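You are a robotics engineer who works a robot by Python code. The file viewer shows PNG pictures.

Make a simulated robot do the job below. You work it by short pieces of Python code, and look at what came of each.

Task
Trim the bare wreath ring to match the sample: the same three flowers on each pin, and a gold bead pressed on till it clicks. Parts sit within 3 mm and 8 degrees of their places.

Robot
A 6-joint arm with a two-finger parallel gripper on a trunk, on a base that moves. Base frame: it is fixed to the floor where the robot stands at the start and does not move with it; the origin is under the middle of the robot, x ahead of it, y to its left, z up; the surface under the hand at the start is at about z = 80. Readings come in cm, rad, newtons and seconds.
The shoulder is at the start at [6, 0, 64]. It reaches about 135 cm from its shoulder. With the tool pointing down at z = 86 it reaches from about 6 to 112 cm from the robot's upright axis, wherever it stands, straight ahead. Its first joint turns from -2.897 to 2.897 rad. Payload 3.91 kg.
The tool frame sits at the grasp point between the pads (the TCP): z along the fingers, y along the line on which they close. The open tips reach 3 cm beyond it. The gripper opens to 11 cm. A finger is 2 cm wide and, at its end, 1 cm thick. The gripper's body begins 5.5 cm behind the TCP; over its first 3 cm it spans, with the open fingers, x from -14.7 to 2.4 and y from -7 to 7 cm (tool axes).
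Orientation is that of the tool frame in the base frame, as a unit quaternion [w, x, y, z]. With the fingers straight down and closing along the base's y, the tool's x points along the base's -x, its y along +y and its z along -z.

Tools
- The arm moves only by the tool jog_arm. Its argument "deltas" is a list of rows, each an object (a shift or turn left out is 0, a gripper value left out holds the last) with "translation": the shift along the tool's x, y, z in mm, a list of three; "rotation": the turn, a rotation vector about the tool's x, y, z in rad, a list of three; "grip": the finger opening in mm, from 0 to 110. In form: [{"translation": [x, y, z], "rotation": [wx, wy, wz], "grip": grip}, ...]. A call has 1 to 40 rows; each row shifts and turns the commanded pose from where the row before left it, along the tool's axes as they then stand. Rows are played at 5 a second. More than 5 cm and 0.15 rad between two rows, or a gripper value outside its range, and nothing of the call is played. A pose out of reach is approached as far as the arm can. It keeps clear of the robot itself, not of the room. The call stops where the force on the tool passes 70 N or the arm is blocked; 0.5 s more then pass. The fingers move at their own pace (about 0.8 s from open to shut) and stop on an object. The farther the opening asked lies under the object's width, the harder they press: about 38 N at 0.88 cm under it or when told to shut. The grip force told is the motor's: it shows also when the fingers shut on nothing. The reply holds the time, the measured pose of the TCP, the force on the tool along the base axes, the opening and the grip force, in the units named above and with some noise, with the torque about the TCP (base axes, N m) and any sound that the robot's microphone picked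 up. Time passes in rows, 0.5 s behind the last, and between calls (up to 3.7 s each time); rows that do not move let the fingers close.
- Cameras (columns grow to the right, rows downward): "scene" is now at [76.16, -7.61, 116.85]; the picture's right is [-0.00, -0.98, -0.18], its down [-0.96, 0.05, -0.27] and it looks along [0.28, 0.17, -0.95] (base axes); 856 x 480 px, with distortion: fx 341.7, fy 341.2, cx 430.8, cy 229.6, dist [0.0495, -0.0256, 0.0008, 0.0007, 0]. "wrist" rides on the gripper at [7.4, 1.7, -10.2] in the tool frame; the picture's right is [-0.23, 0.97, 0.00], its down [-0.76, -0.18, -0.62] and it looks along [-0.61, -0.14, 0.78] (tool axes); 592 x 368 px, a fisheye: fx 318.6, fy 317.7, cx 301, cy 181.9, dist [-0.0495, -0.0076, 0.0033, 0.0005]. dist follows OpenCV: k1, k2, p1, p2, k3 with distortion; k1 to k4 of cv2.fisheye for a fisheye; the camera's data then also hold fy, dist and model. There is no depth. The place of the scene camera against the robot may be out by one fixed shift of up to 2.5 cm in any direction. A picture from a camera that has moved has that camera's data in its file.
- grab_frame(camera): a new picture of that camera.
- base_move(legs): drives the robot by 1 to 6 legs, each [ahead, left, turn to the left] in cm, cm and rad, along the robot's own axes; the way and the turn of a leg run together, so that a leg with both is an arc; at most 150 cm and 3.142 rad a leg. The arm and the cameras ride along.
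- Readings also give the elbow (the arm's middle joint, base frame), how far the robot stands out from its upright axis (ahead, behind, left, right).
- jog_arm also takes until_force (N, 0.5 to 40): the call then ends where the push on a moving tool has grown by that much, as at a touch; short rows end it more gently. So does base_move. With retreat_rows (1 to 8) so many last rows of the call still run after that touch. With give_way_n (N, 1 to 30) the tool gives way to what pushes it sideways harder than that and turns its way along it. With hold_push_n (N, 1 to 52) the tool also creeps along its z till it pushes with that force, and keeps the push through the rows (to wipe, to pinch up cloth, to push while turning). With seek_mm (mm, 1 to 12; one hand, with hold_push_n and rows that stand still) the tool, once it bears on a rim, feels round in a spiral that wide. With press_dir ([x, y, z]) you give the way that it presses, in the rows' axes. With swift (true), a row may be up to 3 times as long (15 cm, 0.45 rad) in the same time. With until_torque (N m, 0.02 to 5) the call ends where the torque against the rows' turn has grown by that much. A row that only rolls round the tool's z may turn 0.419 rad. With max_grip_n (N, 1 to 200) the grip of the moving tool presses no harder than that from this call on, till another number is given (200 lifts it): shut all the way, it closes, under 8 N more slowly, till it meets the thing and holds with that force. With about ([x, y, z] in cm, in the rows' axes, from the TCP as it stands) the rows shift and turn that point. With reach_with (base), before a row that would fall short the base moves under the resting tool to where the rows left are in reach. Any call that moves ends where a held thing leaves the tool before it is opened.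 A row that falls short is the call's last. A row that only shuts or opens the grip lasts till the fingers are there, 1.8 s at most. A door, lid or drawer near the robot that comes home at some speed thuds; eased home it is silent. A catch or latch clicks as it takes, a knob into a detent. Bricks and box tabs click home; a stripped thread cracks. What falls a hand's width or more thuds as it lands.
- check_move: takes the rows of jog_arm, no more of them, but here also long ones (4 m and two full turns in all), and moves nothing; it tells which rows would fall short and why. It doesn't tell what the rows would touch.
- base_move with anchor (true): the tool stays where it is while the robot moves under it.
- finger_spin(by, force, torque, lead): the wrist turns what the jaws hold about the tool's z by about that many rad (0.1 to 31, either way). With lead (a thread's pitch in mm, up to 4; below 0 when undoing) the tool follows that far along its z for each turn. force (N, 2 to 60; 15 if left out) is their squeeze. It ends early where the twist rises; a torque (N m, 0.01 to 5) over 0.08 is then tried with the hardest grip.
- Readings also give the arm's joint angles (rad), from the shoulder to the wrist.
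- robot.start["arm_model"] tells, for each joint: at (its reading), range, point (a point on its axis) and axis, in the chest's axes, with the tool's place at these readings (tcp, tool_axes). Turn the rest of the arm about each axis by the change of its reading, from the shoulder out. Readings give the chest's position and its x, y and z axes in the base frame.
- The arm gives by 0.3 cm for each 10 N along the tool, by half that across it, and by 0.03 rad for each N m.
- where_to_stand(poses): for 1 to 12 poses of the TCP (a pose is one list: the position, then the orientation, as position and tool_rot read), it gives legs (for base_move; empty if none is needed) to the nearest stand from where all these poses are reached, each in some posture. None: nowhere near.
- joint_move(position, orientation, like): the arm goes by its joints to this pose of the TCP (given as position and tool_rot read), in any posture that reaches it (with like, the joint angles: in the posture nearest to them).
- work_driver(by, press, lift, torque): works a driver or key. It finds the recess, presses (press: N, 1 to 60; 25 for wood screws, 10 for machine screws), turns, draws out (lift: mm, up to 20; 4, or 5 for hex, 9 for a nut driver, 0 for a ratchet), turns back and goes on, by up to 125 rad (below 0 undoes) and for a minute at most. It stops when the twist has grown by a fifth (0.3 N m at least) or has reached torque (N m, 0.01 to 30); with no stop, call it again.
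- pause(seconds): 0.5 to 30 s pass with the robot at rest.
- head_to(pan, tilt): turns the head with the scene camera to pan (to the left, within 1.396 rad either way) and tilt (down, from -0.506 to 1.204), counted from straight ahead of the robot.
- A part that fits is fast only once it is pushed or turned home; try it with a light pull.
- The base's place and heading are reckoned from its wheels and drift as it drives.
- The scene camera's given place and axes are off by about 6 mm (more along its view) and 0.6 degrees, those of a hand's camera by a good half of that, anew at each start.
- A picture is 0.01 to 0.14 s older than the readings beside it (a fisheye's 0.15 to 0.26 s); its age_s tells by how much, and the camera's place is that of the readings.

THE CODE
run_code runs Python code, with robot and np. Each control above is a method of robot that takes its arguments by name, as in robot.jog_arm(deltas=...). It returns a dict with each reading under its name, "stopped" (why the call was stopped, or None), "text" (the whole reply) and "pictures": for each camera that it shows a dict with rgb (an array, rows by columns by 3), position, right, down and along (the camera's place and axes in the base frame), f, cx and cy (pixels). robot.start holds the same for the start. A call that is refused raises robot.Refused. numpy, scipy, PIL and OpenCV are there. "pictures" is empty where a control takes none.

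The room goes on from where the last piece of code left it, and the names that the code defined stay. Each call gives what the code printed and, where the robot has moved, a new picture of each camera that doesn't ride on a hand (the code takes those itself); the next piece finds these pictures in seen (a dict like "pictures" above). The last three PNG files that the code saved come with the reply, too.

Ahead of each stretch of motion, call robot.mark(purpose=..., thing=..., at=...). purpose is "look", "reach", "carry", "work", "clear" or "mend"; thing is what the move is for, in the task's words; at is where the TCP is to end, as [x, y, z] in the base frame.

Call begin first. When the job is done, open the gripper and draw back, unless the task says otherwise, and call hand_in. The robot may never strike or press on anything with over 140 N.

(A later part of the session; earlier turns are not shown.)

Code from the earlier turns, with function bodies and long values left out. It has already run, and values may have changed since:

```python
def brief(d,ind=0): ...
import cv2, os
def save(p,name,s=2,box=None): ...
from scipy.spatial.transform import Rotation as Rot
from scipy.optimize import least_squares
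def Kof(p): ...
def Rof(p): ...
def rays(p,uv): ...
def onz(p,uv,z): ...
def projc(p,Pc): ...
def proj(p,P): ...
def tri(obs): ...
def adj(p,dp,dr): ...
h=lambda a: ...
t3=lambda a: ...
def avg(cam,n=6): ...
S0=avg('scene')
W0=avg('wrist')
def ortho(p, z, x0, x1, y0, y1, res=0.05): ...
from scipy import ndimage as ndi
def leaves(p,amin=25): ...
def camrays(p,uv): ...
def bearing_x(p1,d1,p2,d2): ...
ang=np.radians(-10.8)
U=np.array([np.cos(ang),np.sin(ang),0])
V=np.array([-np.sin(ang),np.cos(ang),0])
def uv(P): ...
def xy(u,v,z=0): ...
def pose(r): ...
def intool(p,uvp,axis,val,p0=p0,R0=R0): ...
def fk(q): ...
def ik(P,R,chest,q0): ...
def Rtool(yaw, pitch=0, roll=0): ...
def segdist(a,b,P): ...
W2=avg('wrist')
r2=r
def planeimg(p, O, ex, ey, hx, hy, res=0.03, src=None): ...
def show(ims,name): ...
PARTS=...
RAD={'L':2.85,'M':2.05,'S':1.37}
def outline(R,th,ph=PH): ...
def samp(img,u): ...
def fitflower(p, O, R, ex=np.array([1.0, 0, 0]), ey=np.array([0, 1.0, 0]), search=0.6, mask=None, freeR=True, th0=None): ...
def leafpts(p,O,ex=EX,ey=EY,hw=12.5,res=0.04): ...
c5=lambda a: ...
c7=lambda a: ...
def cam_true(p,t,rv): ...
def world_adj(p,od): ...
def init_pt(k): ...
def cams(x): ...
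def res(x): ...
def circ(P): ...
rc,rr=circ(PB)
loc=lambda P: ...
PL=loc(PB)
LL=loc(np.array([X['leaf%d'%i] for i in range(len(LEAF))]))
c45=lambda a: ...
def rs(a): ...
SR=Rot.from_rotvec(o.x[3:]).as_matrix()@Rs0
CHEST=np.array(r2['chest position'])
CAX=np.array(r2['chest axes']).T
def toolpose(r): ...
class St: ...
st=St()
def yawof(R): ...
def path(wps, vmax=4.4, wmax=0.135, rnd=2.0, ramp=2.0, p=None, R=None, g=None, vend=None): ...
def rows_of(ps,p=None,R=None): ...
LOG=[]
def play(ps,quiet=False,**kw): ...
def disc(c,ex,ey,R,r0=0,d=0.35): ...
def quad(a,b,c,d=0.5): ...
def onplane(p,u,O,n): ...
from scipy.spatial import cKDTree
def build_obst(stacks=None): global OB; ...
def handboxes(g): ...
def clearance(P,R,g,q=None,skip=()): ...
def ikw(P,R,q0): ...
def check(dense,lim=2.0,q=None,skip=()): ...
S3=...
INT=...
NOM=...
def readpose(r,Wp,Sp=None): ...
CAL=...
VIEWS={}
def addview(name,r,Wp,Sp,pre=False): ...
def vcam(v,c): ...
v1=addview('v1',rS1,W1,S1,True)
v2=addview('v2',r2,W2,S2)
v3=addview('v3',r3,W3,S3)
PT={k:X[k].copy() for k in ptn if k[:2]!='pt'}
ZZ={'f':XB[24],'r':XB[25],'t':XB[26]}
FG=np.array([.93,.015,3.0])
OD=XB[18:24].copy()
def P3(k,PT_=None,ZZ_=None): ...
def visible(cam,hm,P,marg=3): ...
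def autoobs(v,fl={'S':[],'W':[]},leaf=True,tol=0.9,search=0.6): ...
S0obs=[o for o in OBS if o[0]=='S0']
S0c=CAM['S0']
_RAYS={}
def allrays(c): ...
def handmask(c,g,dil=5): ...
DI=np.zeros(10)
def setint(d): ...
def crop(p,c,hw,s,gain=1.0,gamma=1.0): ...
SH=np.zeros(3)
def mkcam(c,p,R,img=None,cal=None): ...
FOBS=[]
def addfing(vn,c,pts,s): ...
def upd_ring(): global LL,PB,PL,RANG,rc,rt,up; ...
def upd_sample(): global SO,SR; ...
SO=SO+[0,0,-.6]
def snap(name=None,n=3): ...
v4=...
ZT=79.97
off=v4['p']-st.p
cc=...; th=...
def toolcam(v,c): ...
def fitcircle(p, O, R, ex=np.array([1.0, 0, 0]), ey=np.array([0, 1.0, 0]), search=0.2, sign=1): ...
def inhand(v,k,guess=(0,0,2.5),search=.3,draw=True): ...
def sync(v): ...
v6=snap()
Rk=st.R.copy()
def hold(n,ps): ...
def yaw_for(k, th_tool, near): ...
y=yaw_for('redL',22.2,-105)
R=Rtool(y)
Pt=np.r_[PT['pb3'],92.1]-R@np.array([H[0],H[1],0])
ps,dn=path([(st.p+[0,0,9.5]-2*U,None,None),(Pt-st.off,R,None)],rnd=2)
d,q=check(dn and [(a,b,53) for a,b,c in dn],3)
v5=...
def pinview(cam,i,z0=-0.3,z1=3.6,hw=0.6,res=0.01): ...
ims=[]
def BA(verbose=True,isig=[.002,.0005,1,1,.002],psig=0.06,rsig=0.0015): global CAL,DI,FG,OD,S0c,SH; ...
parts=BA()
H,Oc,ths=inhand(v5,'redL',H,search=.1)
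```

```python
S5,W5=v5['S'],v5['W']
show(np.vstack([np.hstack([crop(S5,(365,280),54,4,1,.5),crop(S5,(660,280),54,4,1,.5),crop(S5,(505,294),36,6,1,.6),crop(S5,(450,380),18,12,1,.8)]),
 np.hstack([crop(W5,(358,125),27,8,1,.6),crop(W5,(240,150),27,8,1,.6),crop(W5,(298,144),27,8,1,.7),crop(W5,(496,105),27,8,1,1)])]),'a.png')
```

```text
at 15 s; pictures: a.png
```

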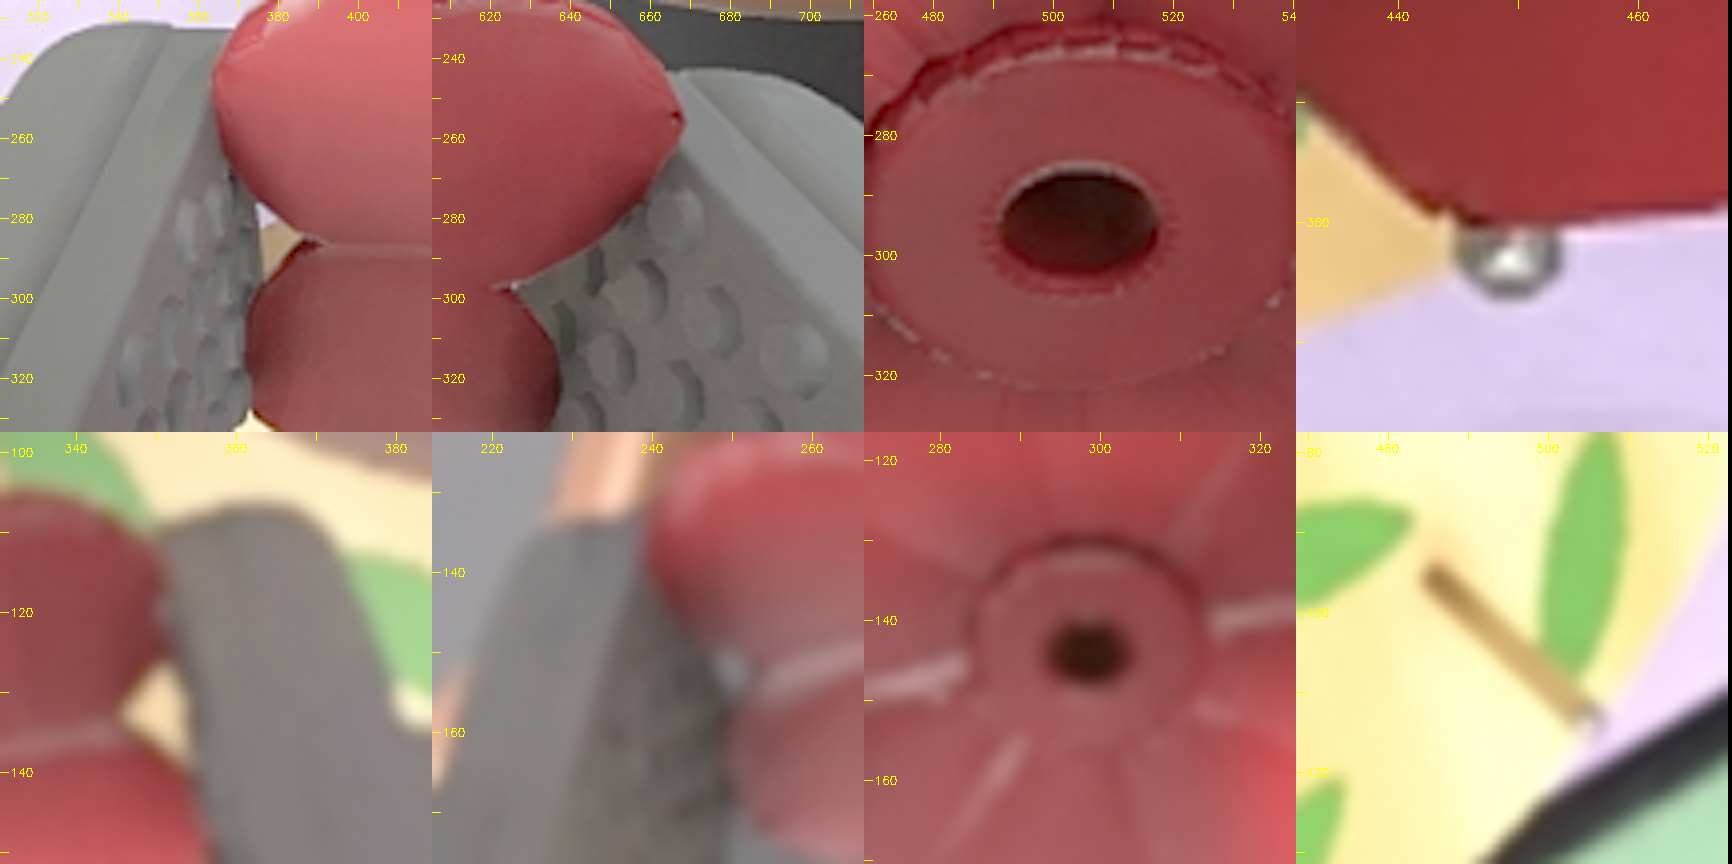

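```python
EPI=[('v5',np.array([504.3,294.7]),np.array([298.4,144.0]))]
def BA(verbose=True,isig=[.002,.0005,1,1,.002],psig=0.06,rsig=0.0015):
    global CAL,S0c,FG,OD,DI,SH
    vs=list(VIEWS.values()); ks=sorted(PT); nv=len(vs); C0_=dict(CAL); S00=dict(S0c); base=[(v['p'].copy(),v['R'].copy()) for v in vs]; N=47; vi={n:i for i,n in enumerate(VIEWS)}
    pre=[{c:([o[1] for o in v['obs'] if o[0]==c],np.array([o[2] for o in v['obs'] if o[0]==c]),np.array([o[3] for o in v['obs'] if o[0]==c])) for c in 'SW'} for v in vs]
    allk=sorted({o[1] for v in vs for o in v['obs']}|{o[1] for o in S0obs}); ki={k:i for i,k in enumerate(allk)}
    ixy=np.array([ks.index('pb'+k[2] if k[:2]=='pt' else k) for k in allk]); iz=np.array([2 if k[:2]=='pt' else 0 if k in PARTS else 1 for k in allk])
    for d in pre:
        for c in 'SW': d[c]=(np.array([ki[k] for k in d[c][0]],int),)+d[c][1:]
    s0i=np.array([ki[o[1]] for o in S0obs]); s0u=np.array([o[2] for o in S0obs]); s0s=np.array([o[3] for o in S0obs])
    def unpack(x):
        setint(x[30:40])
        cal={c:(C0_[c][0]+x[6*i:6*i+3],Rot.from_rotvec(x[6*i+3:6*i+6]).as_matrix()@C0_[c][1]) for i,c in enumerate('WS')}
        s0=dict(adj(S00,x[12:15],x[15:18]),**INT['S']); zz=dict(zip('frt',x[18:21])); fg=x[21:24]; od=x[24:30]
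        Rr=Rot.from_rotvec(x[N:N+6*nv].reshape(-1,6)[:,3:]).as_matrix()
        poses=[(b[0]+x[N+6*i:N+3+6*i],Rr[i]@b[1]) for i,b in enumerate(base)]
        pt=dict(zip(ks,x[N+6*nv:].reshape(-1,2))); return cal,s0,zz,fg,od,poses,pt
    def res(x,parts=False):
        cal,s0,zz,fg,od,poses,pt=unpack(x); out=[]; lab=[]; sh={'S':x[40:43],'W':np.zeros(3)}
        go={('v3','S'):x[43],('v3','W'):x[44],('v4','S'):x[45],('v4','W'):x[46]}
        XX=np.c_[x[N+6*nv:].reshape(-1,2)[ixy],x[18:21][iz]]
        for name,v,(p,R),d in zip(VIEWS,vs,poses,pre):
            for c in 'SW':
                ii,uu,ss=d[c]
                if len(ii): out.append(((projc(INT[c],((XX[ii]-p-sh[c])@R-cal[c][0])@cal[c][1])-uu)/ss[:,None]).ravel()); lab.append(name+c)
            p0,R0=v['p0'],v['R0']
            if v['pre']: Ro=Rot.from_rotvec(od[3:]).as_matrix(); p0=np.array([60,0,100.])+Ro@(p0-[60,0,100.])+od[:3]; R0=Ro@R0
            M=R@R0.T; out.append(np.r_[(p-p0)/psig,np.array([M[2,1]-M[1,2],M[0,2]-M[2,0],M[1,0]-M[0,1]])/2/rsig]/v.get('sig',1)); lab.append(name+'pose')
        out.append(((proj(s0,XX[s0i])-s0u)/s0s[:,None]).ravel()); lab.append('S0')
        out.append(np.concatenate([(projc(INT[c],(np.array([sx*fg[0],sy*(VIEWS[vn]['g']/2+fg[1]+go.get((vn,c),0)),fg[2]])-cal[c][0]-sh[c]@poses[vi[vn]][1])@cal[c][1])[0]-u)/s for vn,c,sx,sy,u,s in FOBS])); lab.append('fing')
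        e=[]
        for vn,us,uw in EPI:
            a=cal['S'][1]@camrays(INT['S'],us)[0]; b=cal['W'][1]@camrays(INT['W'],uw)[0]; n=np.cross(a,b); e.append((cal['S'][0]+sh['S']@poses[vi[vn]][1]-cal['W'][0])@n/np.linalg.norm(n)/0.012)
        out.append(np.array(e)); lab.append('epi')
        out.append(np.r_[(cal['W'][0]-NOM['W'][0])@NOM['W'][1]/[.25,.25,.6],Rot.from_matrix(cal['W'][1]@NOM['W'][1].T).as_rotvec()/0.008,od/[1,1,.05,.001,.001,.01],(fg-[.95,0,3])/[.1,.2,.05],x[30:40]/np.r_[isig,isig],x[40:43]/1.5,x[43:47]/.15,(cal['S'][0]-NOM['S'][0])@NOM['S'][1]/[.4,.4,1]]); lab.append('prior')
        out.append((x[N+6*nv:]-x0[N+6*nv:])*1e-2); lab.append('reg')
        return dict(zip(lab,out)) if parts else np.concatenate(out)
    x0=np.r_[np.zeros(18),[ZZ[k] for k in 'frt'],FG,OD,DI,SH,np.zeros(4),np.zeros(6*nv),np.array([PT[k] for k in ks]).ravel()]
    x=x0.copy(); r=res(x)
    for it in range(4):
        J=np.array([(res(x+1e-4*e)-r)/1e-4 for e in np.eye(len(x))]).T
        dx=np.zeros(len(x))
        for _ in range(8):
            w=1/np.sqrt(1+(r+J@dx)**2/2) if (it or _) else np.ones(len(r)); H=J.T@(J*w[:,None]); dx=-np.linalg.solve(H,J.T@(w*r))
        x=x+dx; r=res(x)
        if np.abs(J@dx).max()<0.3: break
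    parts=res(x,True); CAL,S0c,zz,FG,OD,poses,pt=unpack(x); ZZ.update({k:float(a) for k,a in zz.items()}); PT.update(pt); DI=x[30:40].copy(); SH=x[40:43].copy(); _RAYS.clear()
    for v,(p,R) in zip(vs,poses): v['p'],v['R']=p,R
    if verbose:
        print('rms',{k:round(float(np.sqrt(np.mean(e**2))),2) for k,e in parts.items()})
        sd=np.sqrt(np.diag(np.linalg.inv(H))); print('W',CAL['W'][0],sd[:3],'S',CAL['S'][0],sd[6:9],'SH',SH,'\n',{k:round(a,3) for k,a in ZZ.items()},FG,x[43:47],'sd z',sd[18:21],'\nint',DI)
        for n,v in VIEWS.items(): print(n,v['p']-v['p0'],Rot.from_matrix(v['R']@v['R0'].T).as_rotvec()*1000)
    upd_ring(); return parts
v5['obs']+=[('S','pt2',np.array([449.2,382.6]),0.7),('S','pb5',onz(vcam(v5,'S'),(76,94.5),83)*0+0,0)][:1]
parts=BA(); print(parts['fing'].reshape(-1,2).T); print(np.hypot(*PL.T))
for c in 'SW': print([(o[1],e.round(1)) for o,e in zip([o for o in v5['obs'] if o[0]==c],parts['v5'+c].reshape(-1,2))])
H,Oc,ths=inhand(v5,'redL',H,search=.1)
print('pin in tool',(P3('pt3')-v5['p'])@v5['R'])
```

```text
rms {'v1S': 0.62, 'v1W': 0.74, 'v1pose': 0.73, 'v2S': 0.57, 'v2W': 0.93, 'v2pose': 0.91, 'v3S': 0.48, 'v3pose': 0.53, 'v4S': 0.07, 'v4pose': 0.31, 'v5S': 0.95, 'v5W': 2.9, 'v5pose': 1.09, 'v3wW': 0.68, 'v3wpose': 0.73, 'v4wW': 0.56, 'v4wpose': 0.87, 'S0': 0.6, 'fing': 0.8, 'epi': 6.44, 'prior': 0.75, 'reg': 0.0}
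W [  8.099   1.989 -11.059] [0.047 0.031 0.077] S [-5.101  0.795 -2.29 ] [0.028 0.022 0.606] SH [0.464 0.068 0.781] 
 {'f': 80.803, 'r': 83.071, 't': 86.055} [0.983 0.277 3.004] [-0.016 -0.022 -0.056  0.116] sd z [0.087 0.08  0.079] 
int [ 0.002  0.    -0.147 -0.428 -0.004  0.     0.001 -0.861 -0.425 -0.001]
v1 [ 0.131 -0.081  0.166] [-0.223  0.689  2.015]
v2 [-0.033 -0.113  0.011] [-0.263 -1.224 -1.004]
v3 [-0.025  0.087 -0.01 ] [-3.01  -0.808  0.409]
v4 [-0.002  0.076  0.03 ] [ 0.384 -0.862  0.071]
v5 [ 0.053  0.086 -0.053] [ 0.413 -0.273  2.788]
v3w [ 0.103 -0.175 -0.174] [ 1.688  4.059 -0.259]
v4w [-0.218 -0.13  -0.271] [ 1.547 -1.401 -1.459]
[[ 0.57   0.736  1.058  0.495 -0.59  -0.5   -0.353 -0.503 -0.586 -1.172 -0.403 -0.3    0.241 -0.19  -0.32  -0.237 -2.056 -2.033 -1.278 -1.588 -0.982  0.659
  -0.181 -0.285]
 [-0.184 -0.623  0.045 -0.116 -0.055 -0.03  -0.535 -0.841 -0.305 -0.286  0.575  0.243  1.331  1.201 -0.342 -0.691  0.398  0.284  0.681  0.272  0.128  2.111
  -0.247 -0.236]]
[8.552 8.541 8.546 8.553 8.541]
[('leaf1', array([1.5, 0.8])), ('leaf3', array([ 0.2, -0.4])), ('leaf7', array([-0.8, -0.2])), ('leaf11', array([-0.6, -0.7])), ('leaf14', array([2.8, 0.2])), ('leaf16', array([0.9, 0.2])), ('leaf20', array([ 0.3, -0.3])), ('pt2', array([0.2, 1. ]))]
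[('leaf3', array([0.7, 0. ])), ('leaf7', array([ 0.4, -0.7])), ('leaf9', array([ 0.2, -2.2])), ('leaf11', array([ 1.2, -1.6])), ('leaf12', array([ 6.4, -0.4])), ('leaf19', array([ 7.1, -0.1]))]
redL hole [-0.061 -0.021  2.282] [array([-1.9, -0.2]), array([-0.7,  0.3])] outline [-0.061 -0.024  2.426] [array([-2.2, -0.3]), array([-0.8,  0.3])] [(np.float64(22.2), np.float64(2.98)), (np.float64(22.3), np.float64(2.94))]
pin in tool [-0.274 -0.109  5.917]
at 15 s; pictures: none, as the robot has not moved
```

```python
def rest(s=0.5):
    r=robot.pause(seconds=s); st.r=r; st.mp,st.mR=pose(r); print('t',r['time'],uv(st.mp),'err',st.mp-st.p,Rot.from_matrix(st.mR@st.R.T).as_rotvec(),r.get('mean force'),r['contact_force'],r['grip_width']); return r
rest(0.5); v6=snap('v6'); v6['p'],v6['R']=v5['p'].copy(),v5['R'].copy(); autoobs(v6)
for c in 'SW':
    a={o[1]:o[2] for o in v5['obs'] if o[0]==c}; print(c,[(o[1],(o[2]-a[o[1]]).round(2)) for o in v6['obs'] if o[0]==c and o[1] in a])
print(v6['p0']-v5['p0'],Rot.from_matrix(v6['R0']@v5['R0'].T).as_rotvec())
for v in (v5,v6): print(v['S']['position'],v['W']['position'],v['S']['age_s'],v['W']['age_s'])
```

```text
t 15.2 [67.674 -5.741 92.05 ] err [-0.111 -0.069  0.122] [-0.003 -0.004  0.002] [0.4, -0.17, -0.22] [0.1, -0.1, 0.4] 5.3
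S leaves 7
W leaves 8
S [('leaf1', array([-1.01,  0.92])), ('leaf3', array([-1.04,  1.12])), ('leaf7', array([-1.08,  1.21])), ('leaf11', array([-1.1 ,  1.37])), ('leaf14', array([-1.1 ,  1.46])), ('leaf16', array([-1.17,  1.24])), ('leaf20', array([-1.46,  1.26]))]
W [('leaf3', array([ 3.33, -3.98])), ('leaf7', array([ 3.31, -3.93])), ('leaf9', array([ 3.28, -3.55])), ('leaf11', array([ 3.47, -4.05])), ('leaf12', array([ 2.99, -5.26])), ('leaf19', array([ 2.57, -5.13]))]
[-0.009  0.009  0.001] [ 0.001  0.001 -0.   ]
[ 63.55 -22.54  93.38] [ 70.78 -13.12 102.23] 0.088 0.24
[ 63.54 -22.53  93.38] [ 70.78 -13.12 102.23] 0.066 0.252
at 15 s; pictures: scene
```

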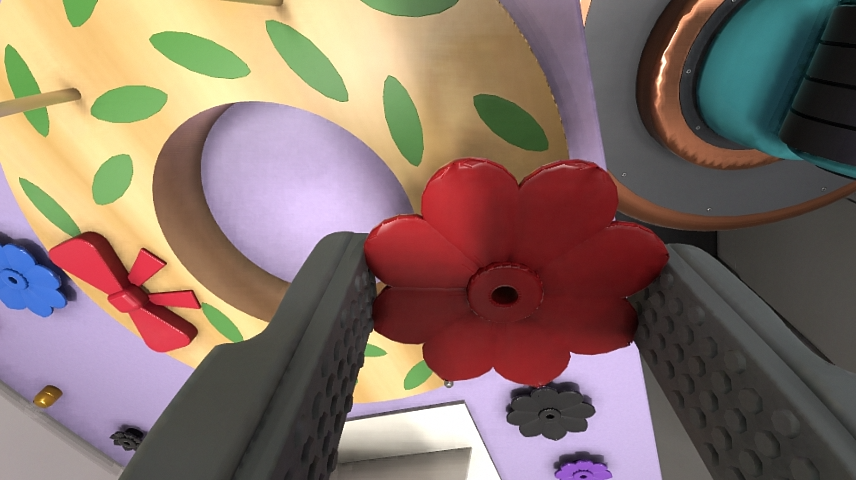

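```python
del VIEWS['v5']; EPI=[('v6',EPI[0][1],EPI[0][2])]
v6['obs'].append(('S','pt2',np.array([448.1,383.6]),0.7))
w=dict(v2); w['S']=None; w['obs']=[o for o in v2['obs'] if o[0]=='W']; w['sig']=4; v2['obs']=[o for o in v2['obs'] if o[0]=='S']; v2['sig']=1.5; VIEWS['v2w']=w
VIEWS['v3w']['sig']=12;VIEWS['v4w']['sig']=12;v3['sig']=4;v4['sig']=4
parts=BA(); print(parts['fing'].reshape(-1,2).T); print(np.hypot(*PL.T))
for c in 'SW': print([(o[1],e.round(1)) for o,e in zip([o for o in v6['obs'] if o[0]==c],parts['v6'+c].reshape(-1,2))])
H,Oc,ths=inhand(v6,'redL',H,search=.1)
print('pin in tool',(P3('pt3')-v6['p'])@v6['R'], 'tilt',v6['R'][:,2])
```

```text
rms {'v1S': 0.63, 'v1W': 0.64, 'v1pose': 0.28, 'v2S': 0.43, 'v2pose': 0.38, 'v3S': 0.41, 'v3pose': 0.27, 'v4S': 0.02, 'v4pose': 0.17, 'v3wW': 0.68, 'v3wpose': 0.09, 'v4wW': 0.49, 'v4wpose': 0.11, 'v6S': 0.75, 'v6W': 0.8, 'v6pose': 0.47, 'v2wW': 0.36, 'v2wpose': 0.36, 'S0': 0.51, 'fing': 0.48, 'epi': 0.01, 'prior': 0.49, 'reg': 0.0}
W [  7.761   1.928 -10.583] [0.048 0.032 0.076] S [-4.869  0.772 -1.756] [0.028 0.023 0.594] SH [0.494 0.031 1.144] 
 {'f': 80.668, 'r': 82.948, 't': 85.92} [0.948 0.091 3.001] [ 0.014  0.007 -0.006  0.179] sd z [0.092 0.084 0.081] 
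int [-0.001 -0.     0.357 -0.189 -0.003  0.    -0.    -0.929 -0.358  0.001]
v1 [ 0.209 -0.019  0.047] [ 0.094 -1.076  1.373]
v2 [-0.007 -0.067 -0.013] [-0.143 -0.191 -1.214]
v3 [ 0.044  0.041 -0.086] [-2.251  2.043  0.011]
v4 [-0.086 -0.024 -0.016] [-0.133  1.183 -0.016]
v3w [ 0.045 -0.03  -0.1  ] [ 0.894  2.772 -0.808]
v4w [-0.122  0.011 -0.05 ] [ 1.814 -2.432 -1.557]
v6 [ 0.011  0.028 -0.019] [ 0.764 -0.125  1.235]
v2w [-0.096 -0.019  0.093] [-2.094  1.448 -3.297]
[[-0.362 -0.254  0.038 -0.15   0.179  0.048  0.092  0.151 -0.105 -0.664 -0.057  0.017  0.587  0.187  0.103  0.159  0.289 -0.04   0.28  -0.058 -0.572  1.092
   0.153  0.032]
 [ 0.013 -0.416  0.137  0.042  0.436  0.399 -0.114 -0.428 -0.609 -0.621  0.41   0.024  1.045  0.885 -0.547 -0.943 -0.071 -0.05   0.066 -0.135 -0.169  1.783
  -0.448 -0.486]]
[8.501 8.496 8.499 8.501 8.497]
[('leaf1', array([0.6, 0.8])), ('leaf3', array([ 0.2, -0.9])), ('leaf7', array([-0.1,  0. ])), ('leaf11', array([-1., -0.])), ('leaf14', array([2.2, 0.5])), ('leaf16', array([-0.5, -0.1])), ('leaf20', array([-0.8, -0.4])), ('pt2', array([-0.1,  0.6]))]
[('leaf3', array([ 0. , -0.2])), ('leaf7', array([-0.1,  0.2])), ('leaf9', array([-0.2, -0.3])), ('leaf11', array([-0.6,  0.3])), ('leaf12', array([ 0.3, -1.8])), ('leaf14', array([0.3, 0. ])), ('leaf15', array([-0.4,  2.4])), ('leaf19', array([-0.,  0.]))]
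redL hole [-0.042  0.006  2.271] [array([0.2, 0. ]), array([ 0.1, -0. ])] outline [-0.044 -0.006  2.416] [array([0.5, 0.1]), array([ 0.2, -0.1])] [(np.float64(22.2), np.float64(2.86)), (np.float64(22.7), np.float64(2.84))]
pin in tool [-0.096 -0.024  6.087] tilt [ 0.004 -0.002 -1.   ]
at 15 s; pictures: none, as the robot has not moved
```

```python
ZT=ZZ['f']-0.72; build_obst()
def locate(v,verbose=True,skip=()):
    # pose of the tool against the ring from its leaves
    for it in range(2):
        v['obs']=[]
        for c in 'SW':
            cam=vcam(v,c)
            for P in leafpts(cam,np.r_[rc,ZZ['r']]):
                ks=[k for k in PT if k[:4]=='leaf']; d=[np.linalg.norm(PT[k]-P[:2]) for k in ks]
                if min(d)<0.8: v['obs'].append((c,ks[int(np.argmin(d))],proj(cam,P)[0],np.hypot(0.12 if c=='S' else 0.25,0.008*cam['f']/np.linalg.norm(P-cam['position']))))
        def f(x):
            p=v['p0']+x[:3];R=Rot.from_rotvec(x[3:]).as_matrix()@v['R0']
            return np.concatenate([(proj(mkcam(c,p,R),P3(k))[0]-u)/s for c,k,u,s in v['obs']]+[x[:3]/0.08,x[3:]/0.0015])
        o=least_squares(f,np.zeros(6),loss='soft_l1',x_scale=[.1,.1,.1,.002,.002,.002]); v['p']=v['p0']+o.x[:3]; v['R']=Rot.from_rotvec(o.x[3:]).as_matrix()@v['R0']
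        if np.abs(o.x[:3]).max()<0.3: break
    if verbose: print('locate nS',sum(a[0]=='S' for a in v['obs']),'nW',sum(a[0]=='W' for a in v['obs']),'d',o.x[:3],o.x[3:]*1000,'rms %.2f'%np.std(o.fun))
    return v
def look(n=3):
    Sp=avg('scene',n);Wp=avg('wrist',n); p,R=readpose(st.r,Wp,Sp); st.v=dict(p0=p,R0=R,p=p.copy(),R=R.copy(),W=Wp,S=Sp,pre=False,obs=[],g=st.r['grip_width']); return st.v
hb=v6['p']+v6['R']@np.array([H[0],H[1],H[2]+0.8]); d=P3('pt3')+[0,0,0.4]-hb; print(d)
ps,dn=path([(st.p+d,None,None)],vmax=1.5)
r=play(hold(3,ps)); v=locate(look()); H,Oc,ths=inhand(v,'redL',H,search=.1)
print('pin in tool',(P3('pt3')-v['p'])@v['R']); save(v['W'],'w.png',2)
```

```text
[-0.043 -0.035 -2.616]
t16.6 n 7 uvz [67.631 -5.78  89.58 ] yaw -112.6 err [-0.118 -0.064  0.269] [-0.003 -0.004  0.002] F [0.2, 0.7, -0.4] T [0.03, -0.02, 0.0] w 5.3 17.1  {'mean force': [-0.25, -0.18, -0.3], "joints allow a turn about the tool's z of": [1.396, -4.538]}
locate nS 6 nW 6 d [-0.053  0.057 -0.022] [-0.116  1.064 -0.377] rms 0.81
redL hole [-0.043  0.001  2.268] [array([0.8, 0.1]), array([ 0.3, -0.1])] outline [-0.044  0.01   2.415] [array([-0.3, -0. ]), array([-0.1,  0. ])] [(np.float64(22.9), np.float64(2.86)), (np.float64(22.8), np.float64(2.85))]
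pin in tool [-0.024  0.089  3.554]
at 17 s; pictures: scene, w.png
```

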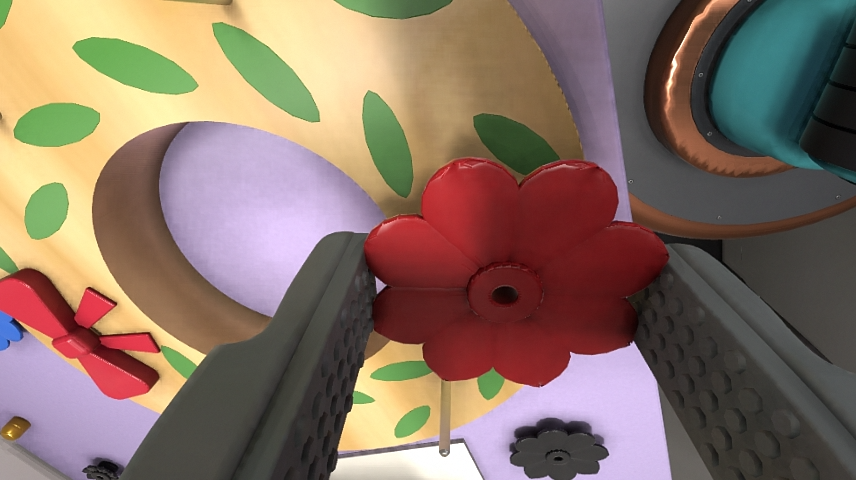

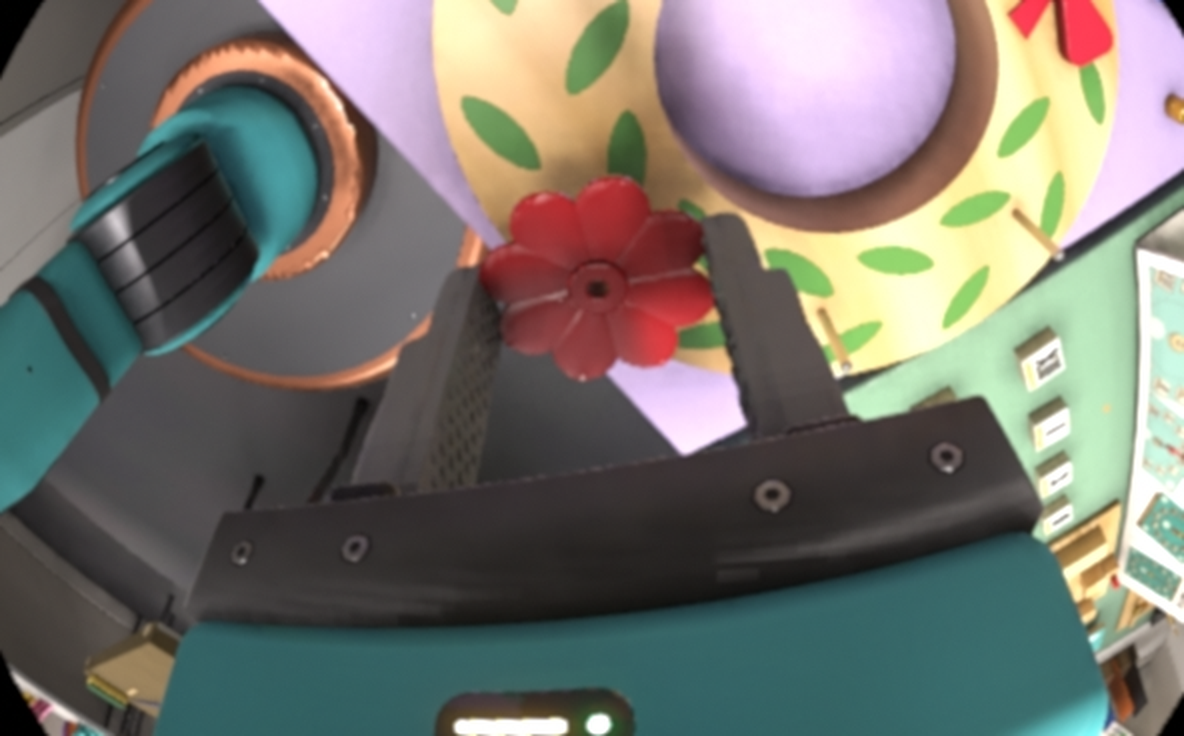

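```python
def thread(v,H,i,ztop,gap=0.08,uf=4,first=0.15):
    hb=v['p']+v['R']@np.array([H[0],H[1],H[2]+0.8]); d=np.r_[PT['pb%d'%i],ztop+gap]-hb; print('d',d)
    P0=st.p+np.r_[d[:2],-first]; ps=[(P0,st.R,st.g)]; D=-d[2]-first; z=0
    for s in [.2,.25,.25,.3]+[.45]*20:
        s=min(s,D-z); z+=s; ps.append((P0-[0,0,z],st.R,st.g))
        if D-z<1e-6: break
    return play(hold(2,ps),until_force=uf)
r=thread(v,H,3,ZZ['r']); v=locate(look()); H2,Oc,ths=inhand(v,'redL',H,search=.1)
print('pin in tool',(P3('pt3')-v['p'])@v['R'],'ring top in tool z',v['p'][2]-ZZ['r']); save(v['W'],'w.png',2)
```

```text
d [ 0.086 -0.034 -3.378]
t19.2 n 12 uvz [67.778 -5.751 86.16 ] yaw -112.6 err [-0.054 -0.03   0.226] [-0.004 -0.005  0.002] F [-0.4, 0.2, -0.4] T [0.01, 0.0, 0.04] w 5.3 17.2  {'mean force': [0.15, -0.12, -0.47], "joints allow a turn about the tool's z of": [1.396, -4.538]}
locate nS 3 nW 5 d [-0.05   0.043 -0.049] [-1.117 -0.675 -2.628] rms 1.28
redL hole [-0.063  0.048  2.311] [array([2.5, 0.3]), array([ 0.9, -0.3])] outline [-0.055  0.002  2.384] [array([0., 0.]), array([ 0., -0.])] [(np.float64(21.8), np.float64(2.89)), (np.float64(22.2), np.float64(2.85))]
pin in tool [-0.086 -0.007  0.166] ring top in tool z 3.1383419908416244
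at 19 s; pictures: scene, w.png
```

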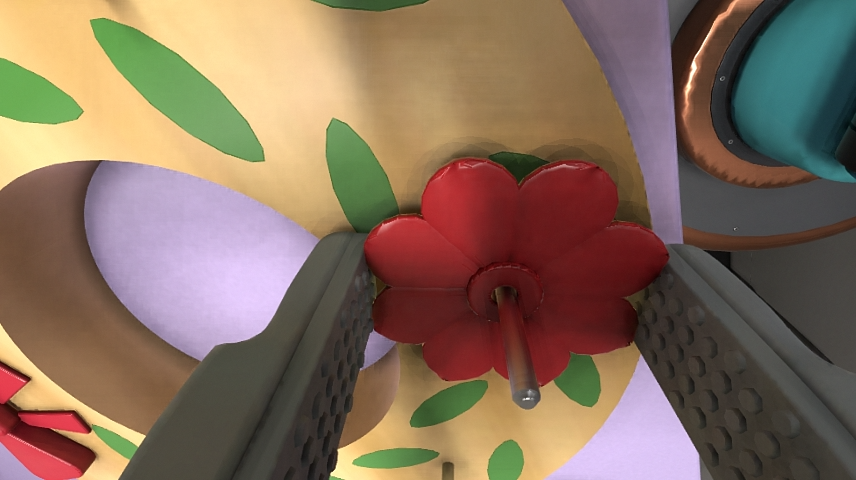

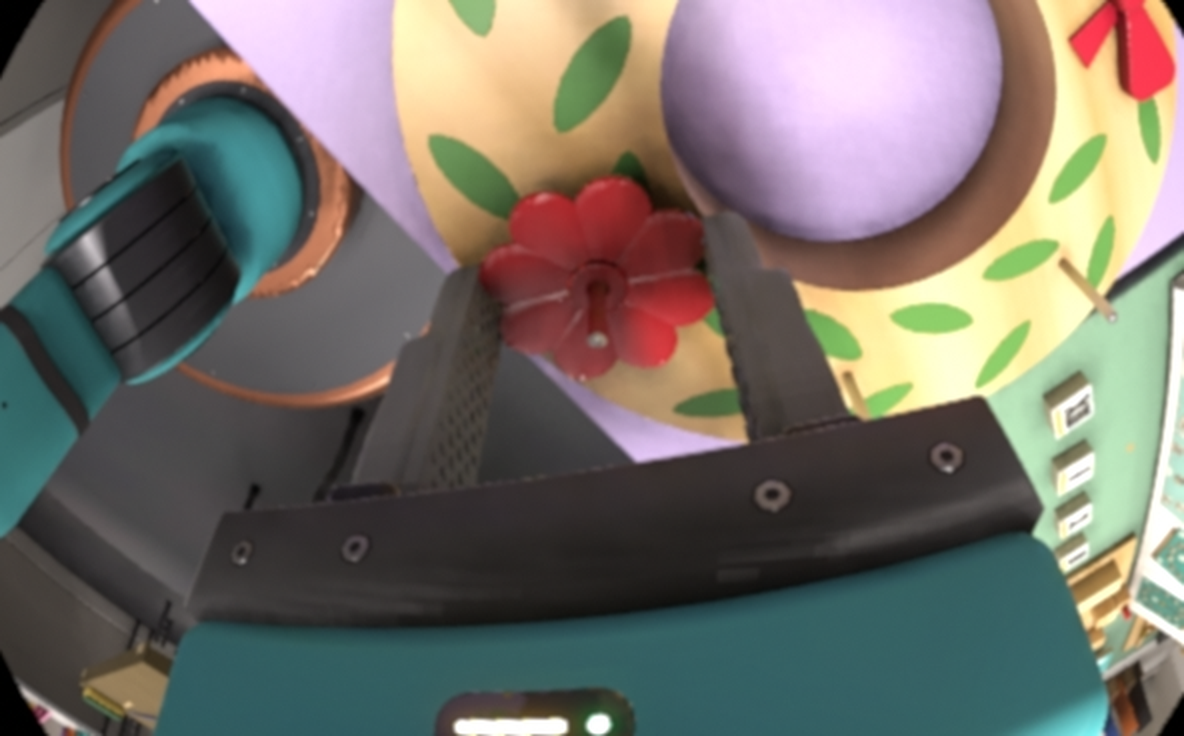

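```python
print('tip',tri([(toolcam(v,'S'),(526,396)),(toolcam(v,'W'),(298.7,169.3))]))
def support(r):
    p,R=pose(r); a=CAX[:,0]; base=CHEST-6*a; d=R.T@a
    return round(float(np.degrees(np.arctan2(d[1],-d[0]))),1),round(float(r['stands out'][0]-(p-base)@np.r_[a[:2],0]),2),r['grip_width']
print([support(r) for r in [r2]+LOG])
upd_sample(); 
print('far edge',uv(onz(vcam(VIEWS['v2w'],'W'),t3([(443,403),(1000,378),(1552,388)]),ZT)),uv(onz(vcam(v3,'S'),[(76,288),(245,2)],ZT)),uv(onz(vcam(v4,'S'),[(22,2),(218,322)],ZT)))
PT['whiteM']=tri([(vcam(v2,'S'),c45((443,122))),(vcam(v1,'W'),t3((1510,505)))])[0][:2]; PT['whiteM']=onz(vcam(v2,'S'),c45((443,122)),ZZ['f']+.1)[:2]
c2=vcam(v2,'S'); cc,th,R_,s=fitflower(c2,P3('whiteM'),2.05,search=.15,mask=lambda P,u:u[:,1]<(165-(u[:,0]*4.5-420)*0.55)/4.5-2,freeR=False); print('whiteM',uv(cc),th); PT['whiteM']=cc[:2]
TH={'grayL':29.6,'purpleM':19.5,'yellowM':34.5,'tealM':43,'blueL':18.1,'redS':33.4,'whiteS':6.8,'blackS':27.4,'pinkS':8.5,'yellowS':8.4,'orangeM':0.5,'whiteL':26,'pinkL':11,'whiteM':th}
BE={'b1':(704,196),'b2':(967,226),'b3':(1160,214),'b4':(1482,354),'b5':(1485,433)}
BW={'b1':(1305,311),'b2':(975,288),'b3':(760,323),'b4':(455,229),'b5':(440,155)}
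BEAD={k:tri([(S0c,h(BE[k])),(vcam(VIEWS['v2w'],'W'),t3(BW[k]))])[0] for k in BE}; print({k:uv(p) for k,p in BEAD.items()})
def handboxes(g):
    w=g/20
    return {'finger+':([-1,w,-1],[1,w+1.1,3]),'finger-':([-1,-w-1.1,-1],[1,-w,3]),'froot+':([-1.2,w,-7],[1.2,w+1.7,-1]),'froot-':([-1.2,-w-1.7,-7],[1.2,-w,-1]),
     'body':([-2.4,-5.3,-13],[2.4,5.3,-5.5]),'wrist':([-4,-4,-24.5],[4,4,-13]),'cam':([2.4,-0.4,-13],[9.3,4.2,-9.4]),'headlow':([-7,-4.7,-8],[-2,4.7,-2.7]),'headup':([-8.5,-4.7,-16.5],[-2,4.7,-8]),'neck':([-11.2,-3.3,-17],[-2,3.3,-8])}
WALL=107.9; build_obst()
def grasp_pose(xy_,yaw,pitch=0,ztip=0.17):
    R=Rtool(yaw,pitch); a=np.radians(abs(pitch))
    C=np.r_[xy_,ZT+0.7]; zt=(0.7-ztip-0.95*np.sin(a))/np.cos(a)
    return C-R[:,2]*(3-zt),R
for k in TH:
    y0=(TH[k]+10.8+22.5)%45; out=[]
    for y in y0+45*np.arange(-4,4):
        P,R=grasp_pose(PT[k],y); g=RAD[k[-1]]*19+11; q,_=ikw(P,R,st.q); cl={}
        for dz in (0,4):
            for a,b in clearance(P+[0,0,dz],R,g,q).items(): cl[a]=min(b,cl.get(a,99))
        a=min(cl,key=cl.get)
        if cl[a]>-1: out.append('%.0f:%.1f %s'%(y,cl[a],a))
    print(k,uv(P3(k))[:2].round(1),' | '.join(out))
```

```text
tip (array([-0.025, -0.002,  0.225]), [array([-2.4, -0.5]), array([-0.7,  0.3])])
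[(-0.1, 11.12, 11.0), (56.4, 9.2, 9.04), (112.5, 6.94, 6.8), (112.6, 6.9, 6.63), (112.6, 6.84, 5.3), (124.1, 8.28, 5.3), (124.1, 8.14, 5.3), (124.1, 8.09, 5.3)]
Traceback (most recent call last):
  File "code44", line 6, in <module>
    upd_sample();
    ~~~~~~~~~~^^
  File "code29", line 11, in upd_sample
    for P in leafpts(cam,SO,SR[:,0],SR[:,1]):
             ~~~~~~~^^^^^^^^^^^^^^^^^^^^^^^^
  File "code17", line 2, in leafpts
    im,XX,YY=planeimg(p,O,ex,ey,hw,hw,res)
             ~~~~~~~~^^^^^^^^^^^^^^^^^^^^^
  File "code14", line 8, in planeimg
    im=cv2.remap(p.get('f32',p['rgb'].astype(np.float32)) if src is None else src,u[...,0],u[...,1],cv2.INTER_CUBIC)
                             ~^^^^^^^
KeyError: 'rgb'
at 19 s; pictures: none, as the robot has not moved
```

```python
def upd_sample():
    global SO,SR
    ob=[]
    for vn in [n for n in VIEWS if n!='v1' and VIEWS[n]['S'] is not None]:
        cam=vcam(VIEWS[vn],'S')
        if (cam['position']-SO)@SR[:,2]<3: continue
        for P in leafpts(cam,SO,SR[:,0],SR[:,1]):
            l=((P-SO)@SR)[:2]; d=np.linalg.norm(LL-l,axis=1)
            if d.min()<1: ob.append((cam,np.r_[LL[d.argmin()],0],proj(cam,P)[0]))
    f=lambda a:np.concatenate([proj(c,SO+a[:3]+Rot.from_rotvec(a[3:]).as_matrix()@SR@l)[0]-u for c,l,u in ob])
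    o=least_squares(f,np.zeros(6),loss='soft_l1'); SO=SO+o.x[:3]; SR=Rot.from_rotvec(o.x[3:]).as_matrix()@SR; print('sample',len(ob),uv(SO),uv(SR[:,2]),np.std(o.fun))
upd_sample()
print('far edge',uv(onz(vcam(VIEWS['v2w'],'W'),t3([(443,403),(1000,378),(1552,388)]),ZT)),uv(onz(vcam(v3,'S'),[(76,288),(245,2)],ZT)),uv(onz(vcam(v4,'S'),[(22,2),(218,322)],ZT)))
PT['whiteM']=onz(vcam(v2,'S'),c45((443,122)),ZZ['f']+.1)[:2]
c2=vcam(v2,'S'); cc,th,R_,s=fitflower(c2,P3('whiteM'),2.05,search=.15,mask=lambda P,u:u[:,1]<(165-(u[:,0]*4.5-420)*0.55)/4.5-2,freeR=False); print('whiteM',uv(cc),th); PT['whiteM']=cc[:2]
TH={'grayL':29.6,'purpleM':19.5,'yellowM':34.5,'tealM':43,'blueL':18.1,'redS':33.4,'whiteS':6.8,'blackS':27.4,'pinkS':8.5,'yellowS':8.4,'orangeM':0.5,'whiteL':26,'pinkL':11,'whiteM':th}
BE={'b1':(704,196),'b2':(967,226),'b3':(1160,214),'b4':(1482,354),'b5':(1485,433)}
BW={'b1':(1305,311),'b2':(975,288),'b3':(760,323),'b4':(455,229),'b5':(440,155)}
BEAD={k:tri([(S0c,h(BE[k])),(vcam(VIEWS['v2w'],'W'),t3(BW[k]))])[0] for k in BE}; print({k:uv(p) for k,p in BEAD.items()})
def handboxes(g):
    w=g/20
    return {'finger+':([-1,w,-1],[1,w+1.1,3]),'finger-':([-1,-w-1.1,-1],[1,-w,3]),'froot+':([-1.2,w,-7],[1.2,w+1.7,-1]),'froot-':([-1.2,-w-1.7,-7],[1.2,-w,-1]),
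     'body':([-2.4,-5.3,-13],[2.4,5.3,-5.5]),'wrist':([-4,-4,-24.5],[4,4,-13]),'cam':([2.4,-0.3,-13],[9.3,3.8,-9.2]),'headlow':([-7,-4.7,-8],[-2,4.7,-2.7]),'headup':([-8.5,-4.7,-16.5],[-2,4.7,-8]),'neck':([-11.2,-3.3,-17],[-2,3.3,-8])}
WALL=107.9; build_obst()
def grasp_pose(xy_,yaw,pitch=0,ztip=0.17):
    R=Rtool(yaw,pitch); a=np.radians(abs(pitch))
    C=np.r_[xy_,ZT+0.7]; zt=(0.7-ztip-0.95*np.sin(a))/np.cos(a)
    return C-R[:,2]*(3-zt),R
for k in TH:
    y0=(TH[k]+10.8+22.5)%45; out=[]
    for y in y0+45*np.arange(-4,4):
        P,R=grasp_pose(PT[k],y); g=RAD[k[-1]]*19+11; q,_=ikw(P,R,st.q); cl={}
        for dz in (0,4):
            for a,b in clearance(P+[0,0,dz],R,g,q).items(): cl[a]=min(b,cl.get(a,99))
        a=min(cl,key=cl.get)
        if cl[a]>-1: out.append('%.0f:%.1f %s'%(y,cl[a],a))
    print(k,uv(P3(k))[:2].round(1),' | '.join(out))
```

```text
sample 8 [88.896 23.838 93.217] [ 0.865 -0.043  0.499] 0.34410772285977875
far edge [[107.775 -19.343  79.948]
 [108.103  13.342  79.948]
 [107.662  50.443  79.948]] [[107.67   49.854  79.948]
 [107.937  12.055  79.948]] [[108.455  -4.418  79.948]
 [108.95    9.375  79.948]]
whiteM [89.348 43.696 80.668] 12.480015410405013
{'b1': array([103.286,  29.948,  80.809]), 'b2': array([102.465,  11.909,  80.601]), 'b3': array([104.094,   0.776,  80.462]), 'b4': array([ 96.903, -15.389,  80.31 ]), 'b5': array([ 92.51 , -15.306,  80.519])}
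grayL [69.  13.2] -162:0.2 cam/support | -117:2.6 cam/support | -72:2.4 finger+/support | -27:-0.7 neck/board | 63:0.3 headlow/support | 108:2.4 finger-/support | 153:3.0 wrist/board
purpleM [68.3 21.4] -172:2.3 cam/board | -127:3.5 cam/board | -82:2.5 headlow/support | -37:-0.7 neck/support | 8:-0.7 neck/board | 53:1.0 neck/board | 98:4.4 body/support | 143:2.0 cam/support
yellowM [67.5 32.4] -157:1.1 cam/support | -112:4.4 body/support | -67:3.2 neck/board | -22:-0.1 neck/board | 23:0.1 neck/board | 68:4.0 headup/board | 113:4.3 body/support | 158:3.9 cam/support
tealM [68.6 41.5] -149:5.2 wrist/board | -104:5.6 headlow/support | -59:1.5 neck/board | -14:0.1 neck/board | 31:4.2 headup/board | 76:6.3 forearm/board | 121:5.0 cam/support | 166:3.7 cam/board
blueL [94.9 -8.2] -174:2.9 headlow/ring | -129:2.9 headup/sheet | -84:0.9 neck/sheet | -39:2.2 neck/wall | 6:1.6 neck/wall | 51:3.0 froot+/ring | 96:2.7 froot+/ring | 141:2.9 headlow/ring
redS [102.3  -7.1] 112:-0.1 body/wall
whiteS [102.5 -14.6] 85:-0.8 cam/sheet | 130:-0.4 cam/wall
blackS [102.    7.2] -74:-0.7 headup/wall | 106:0.1 body/wall
pinkS [101.8  35.1] -93:0.7 body/wall | 87:0.7 body/wall | 132:-0.2 cam/wall
yellowS [102.4  16.3] -93:0.1 body/wall | 87:0.1 body/wall | 132:-0.4 cam/wall
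orangeM [102.1  24.3] -101:0.1 body/wall | 79:-0.4 headup/wall | 124:-0.6 neck/sstack
whiteL [99.3 43.8] -121:0.6 cam/wall | -76:2.0 headup/wall | 59:0.1 neck/wall | 104:2.3 forearm/board | 149:0.5 cam/wall
pinkL [78.5 44.9] -136:1.1 forearm/board | -1:1.1 forearm/board | 44:1.1 forearm/board | 89:1.1 forearm/board | 179:1.1 forearm/board
whiteM [89.3 43.7]
at 19 s; pictures: none, as the robot has not moved
```

```python
def linefit(p,a,b,hw=5):
    a=np.array(a,float);b=np.array(b,float); d=(b-a)/np.linalg.norm(b-a); n=np.array([-d[1],d[0]]); out=[]; g=ndi.gaussian_filter(p['f32'].sum(2),1)
    for t in np.linspace(0,1,12):
        s=np.arange(-hw,hw+.01,.1); pr=np.mean([ndi.map_coordinates(g,((a+t*(b-a)+k*d)[None]+s[:,None]*n)[:,::-1].T,order=3) for k in range(-2,3)],0); out.append(a+t*(b-a)+s[np.argmin(pr-np.linspace(pr[0],pr[-1],len(pr))*0)]*n)
    return np.array(out)
Ls=[]
for cam,img,a,b in [(S0c,S0,(10,5),(165,106)),(vcam(v1,'W'),W0,t3((1596,505)),t3((1690,640))),(vcam(VIEWS['v2w'],'W'),W2,t3((1610,275)),t3((1760,405))),(vcam(v3,'S'),S3,(5,400),(95,321))]:
    d=rays(cam,linefit(img,a,b)); d=uv(d); be=np.arctan2(d[:,0],d[:,1]); o_=uv(cam['position']); Ls.append((o_,np.median(be))); print(o_,np.degrees(np.median(be)),np.degrees(be.std()))
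A=np.array([[np.cos(b),-np.sin(b)] for o_,b in Ls]); print('corner',np.linalg.lstsq(A,[A[i]@Ls[i][0][:2] for i in range(4)],rcond=None)[:2])
STACK={i:[] for i in range(1,6)}
def add_stack(i,k):
    STACK[i].append(k); pts=[]
    for j in STACK:
        for n,kk in enumerate(STACK[j]):
            if kk[0]=='b' and len(kk)==2: pts+=[disc(np.r_[PT['pb%d'%j],ZZ['r']+z],U,V,.65) for z in (2.8,3.3,3.8,4.1)]
            else: pts.append(disc(np.r_[PT['pb%d'%j],ZZ['r']+0.8*(n+1)-.1],U,V,RAD[kk[-1]]))
    pts=np.vstack(pts); OB['stacks']=(pts,cKDTree(pts))
def release(k,i,g,rise=5.0,v=None):
    robot.mark(purpose='clear',thing=NAME[k],at=[float(a) for a in st.p+[0,0,rise]])
    ps,dn=path([(st.p+[0,0,rise],None,None)],g=g,vmax=2.6)
    r=play([(st.p,st.R,g)]+ps); add_stack(i,k); return r
NAME={k:{'L':'large ','M':'medium ','S':'small '}[k[-1]]+k[:-1].replace('gray','black')+' flower' for k in PARTS}; NAME.update({k:'gold bead' for k in BEAD})
r=release('redL',3,66)
```

```text
[ 77.277   7.096 118.662] 23.053320013674618 0.08737180219633296
[ 54.871   2.654 125.171] 34.30550522907394 0.024018389444694505
[ 83.44    8.943 125.258] 18.985774759594168 0.217556362242487
[ 96.803   2.736 107.861] 8.426537859867281 0.019486138470876553
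corner (array([108.41 ,  80.968]), array([0.119]))
t21.0 n 5 uvz [67.71  -5.663 91.02 ] yaw -112.6 err [-0.104  0.07   0.086] [-0.004 -0.002  0.002] F [0.1, 0.3, -0.2] T [-0.01, 0.03, -0.01] w 6.57 0.1  {"joints allow a turn about the tool's z of": [1.396, -4.538]}
at 21 s; pictures: scene
```

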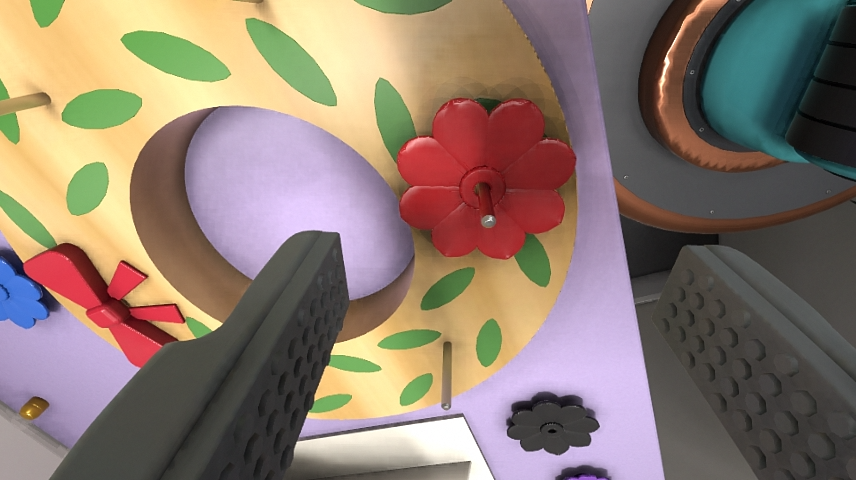

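```python
def check_placed(k,i,v=None):
    v=v or locate(look(),False); n=STACK[i].index(k); cam=vcam(v,'S'); hm=handmask('S',v['g'])
    cc,th,R_,s=fitflower(cam,np.r_[PT['pb%d'%i],ZZ['r']+0.8*n+0.68],RAD[k[-1]],search=.15,mask=lambda P,u:visible(cam,hm,P))
    e=(th-RANG-(22.5 if k[-1]=='M' else 0)+22.5)%45-22.5; print(k,'on pin',i,'offset',cc[:2]-PT['pb%d'%i],'angle err %.1f'%e,'R %.2f'%R_)
check_placed('redL',3)
OFF=np.array([-0.07,-0.04,0.2])
def reach(k,yaw,via,pitch=0,above=0,shift=(0,0),lim=1.0,g=None,go=True,ztip=0.17,rnd=2.0,skip=()):
    g=g or RAD[k[-1]]*19+12
    P,R=grasp_pose(PT[k]+shift[0]*U[:2]+shift[1]*V[:2],yaw,pitch,ztip); st.G=P.copy()
    wps=[(a-OFF,b,g) for a,b in via(P,R)]+[(P+[0,0,above]-OFF,R,g)]
    ps,dn=path(wps,rnd=rnd); d,q=check([(a+OFF,b,c) for a,b,c in dn],2.5,skip=skip)
    if d>lim and go:
        robot.mark(purpose='reach',thing=NAME[k],at=[float(a) for a in P])
        play(hold(2,ps)); return look()
v=reach('blueL',-128.6,lambda P,R:[(P+[0,0,8.5]-2*U,R)])
H,Oc,ths=inhand(v,'blueL',(0,0,2.4),search=.3)
```

```text
redL on pin 3 offset [0.063 0.075] angle err 0.4 R 2.86
clear: finger-/pins 2.1@3 | n 36 joint margin 0.35
t23.6 n 12 uvz [94.792 -8.396 83.11 ] yaw -128.7 err [-0.174 -0.254  0.192] [-0.001  0.002 -0.002] F [0.3, 0.1, 0.4] T [0.02, 0.01, -0.03] w 6.57 0.1  {'mean force': [0.04, -0.4, -0.58], "joints allow a turn about the tool's z of": [0.873, -4.887]}
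blueL hole [ 0.307 -0.038  2.381] [array([-0.5, -0.1]), array([-0.2,  0.1])] outline [ 0.293 -0.027  2.479] [array([-0.8, -0.1]), array([-0.3,  0.1])] [(np.float64(22.2), np.float64(2.9)), (np.float64(22.2), np.float64(2.83))]
at 24 s; pictures: scene
```

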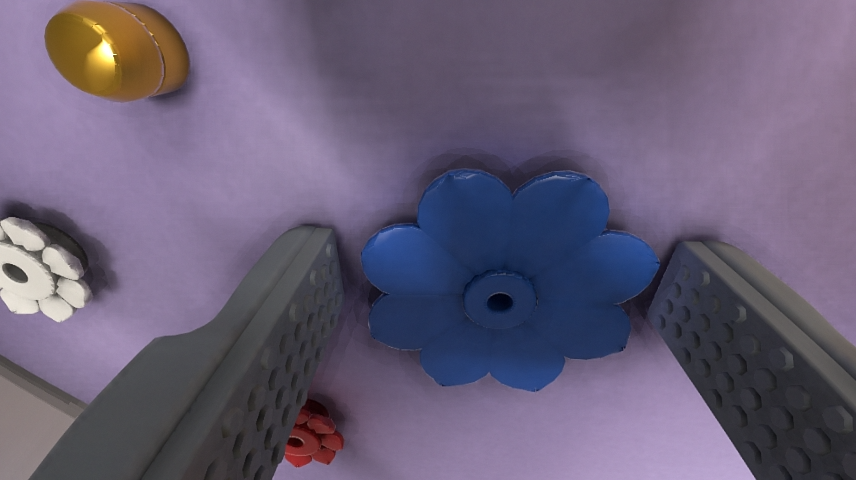

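```python
def close(k,H,zt=2.33,x0=0,y0=0,N=20,ycorr=True):
    d=np.array([H[0]-x0,(H[1]-y0) if ycorr else 0,np.clip(H[2]-zt,-.15,.2)]); P=st.p+st.R@d
    ps=[(P,st.R,st.g)] if np.linalg.norm(d)>0.09 else []
    if not ps: P=st.p
    r=play(ps+[(P,st.R,0)],max_grip_n=N); v=look(); st.v=v
    return inhand(v,k,(x0,0,zt),search=.25)
def carry(k,i,H,th,near,via,gap=0.5,lim=1.0,go=True,rnd=2.0,skip=()):
    y=yaw_for(k,th,near); R=Rtool(y); n=len(STACK[i])
    Pt=np.r_[PT['pb%d'%i],ZZ['t']+0.1+gap]-R@np.array([H[0],H[1],H[2]+0.8])
    wps=[(a-OFF,b,None) for a,b in via(Pt,R)]+[(Pt-OFF,R,None)]
    ps,dn=path(wps,rnd=rnd); print('yaw %.1f'%y); d,q=check([(a+OFF,b,st.r['grip_width']*10) for a,b,c in dn],2.5,skip=skip)
    # held part against the scene
    m=9
    for a,b,c in dn[1:-1]:
        pts=a+OFF+b@np.array([H[0],H[1],H[2]+.8]); pts=np.vstack([disc(pts-b[:,2]*.7,b[:,0],b[:,1],RAD[k[-1]],d=.8),pts[None]]); m=min(m,min(T.query(pts)[0].min() for _,T in OB.values()))
    print('held part clear %.1f'%m)
    if d>lim and m>0.6 and go:
        robot.mark(purpose='carry',thing=NAME[k]+' to its pin',at=[float(Pt[0]),float(Pt[1]),float(Pt[2]-gap-3.1+0.8*n)])
        play(hold(4,ps)); v=locate(look()); H2,Oc,ths=inhand(v,k,H,search=.12); print('pin in tool',(P3('pt%d'%i)-v['p'])@v['R']); return v,H2,Oc
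H,Oc,ths=close('blueL',H)
assert 5.0<st.r['grip_width']<5.6 and abs(H[2]-2.33)<.2
v,H,Oc=carry('blueL',2,H,np.mean([t[0] for t in ths]),-120,lambda P,R:[(st.p+[0,0,9.3],None),(P+[0,0,2.5],R)])
```

```text
t24.8 n 2 uvz [94.996 -8.022 83.09 ] yaw -128.6 err [-0.112 -0.153  0.224] [-0.001  0.002  0.   ] F [0.1, 1.4, 1.4] T [0.01, -0.04, 0.01] w 5.29 17.6  {"joints allow a turn about the tool's z of": [0.873, -4.887]}
blueL hole [-0.094  0.003  2.171] [array([-0., -0.]), array([-0.,  0.])] outline [-0.098  0.016  2.256] [array([-0.4, -0.1]), array([-0.2,  0.1])] [(np.float64(21.7), np.float64(2.87)), (np.float64(22.2), np.float64(2.84))]
yaw -113.0
clear: cam/board 2.0@33 | n 39 joint margin 0.35
held part clear 0.5
Traceback (most recent call last):
  File "code48", line 22, in <module>
    v,H,Oc=carry('blueL',2,H,np.mean([t[0] for t in ths]),-120,lambda P,R:[(st.p+[0,0,9.3],None),(P+[0,0,2.5],R)])
    ^^^^^^
TypeError: cannot unpack non-iterable NoneType object
at 25 s; pictures: scene
```

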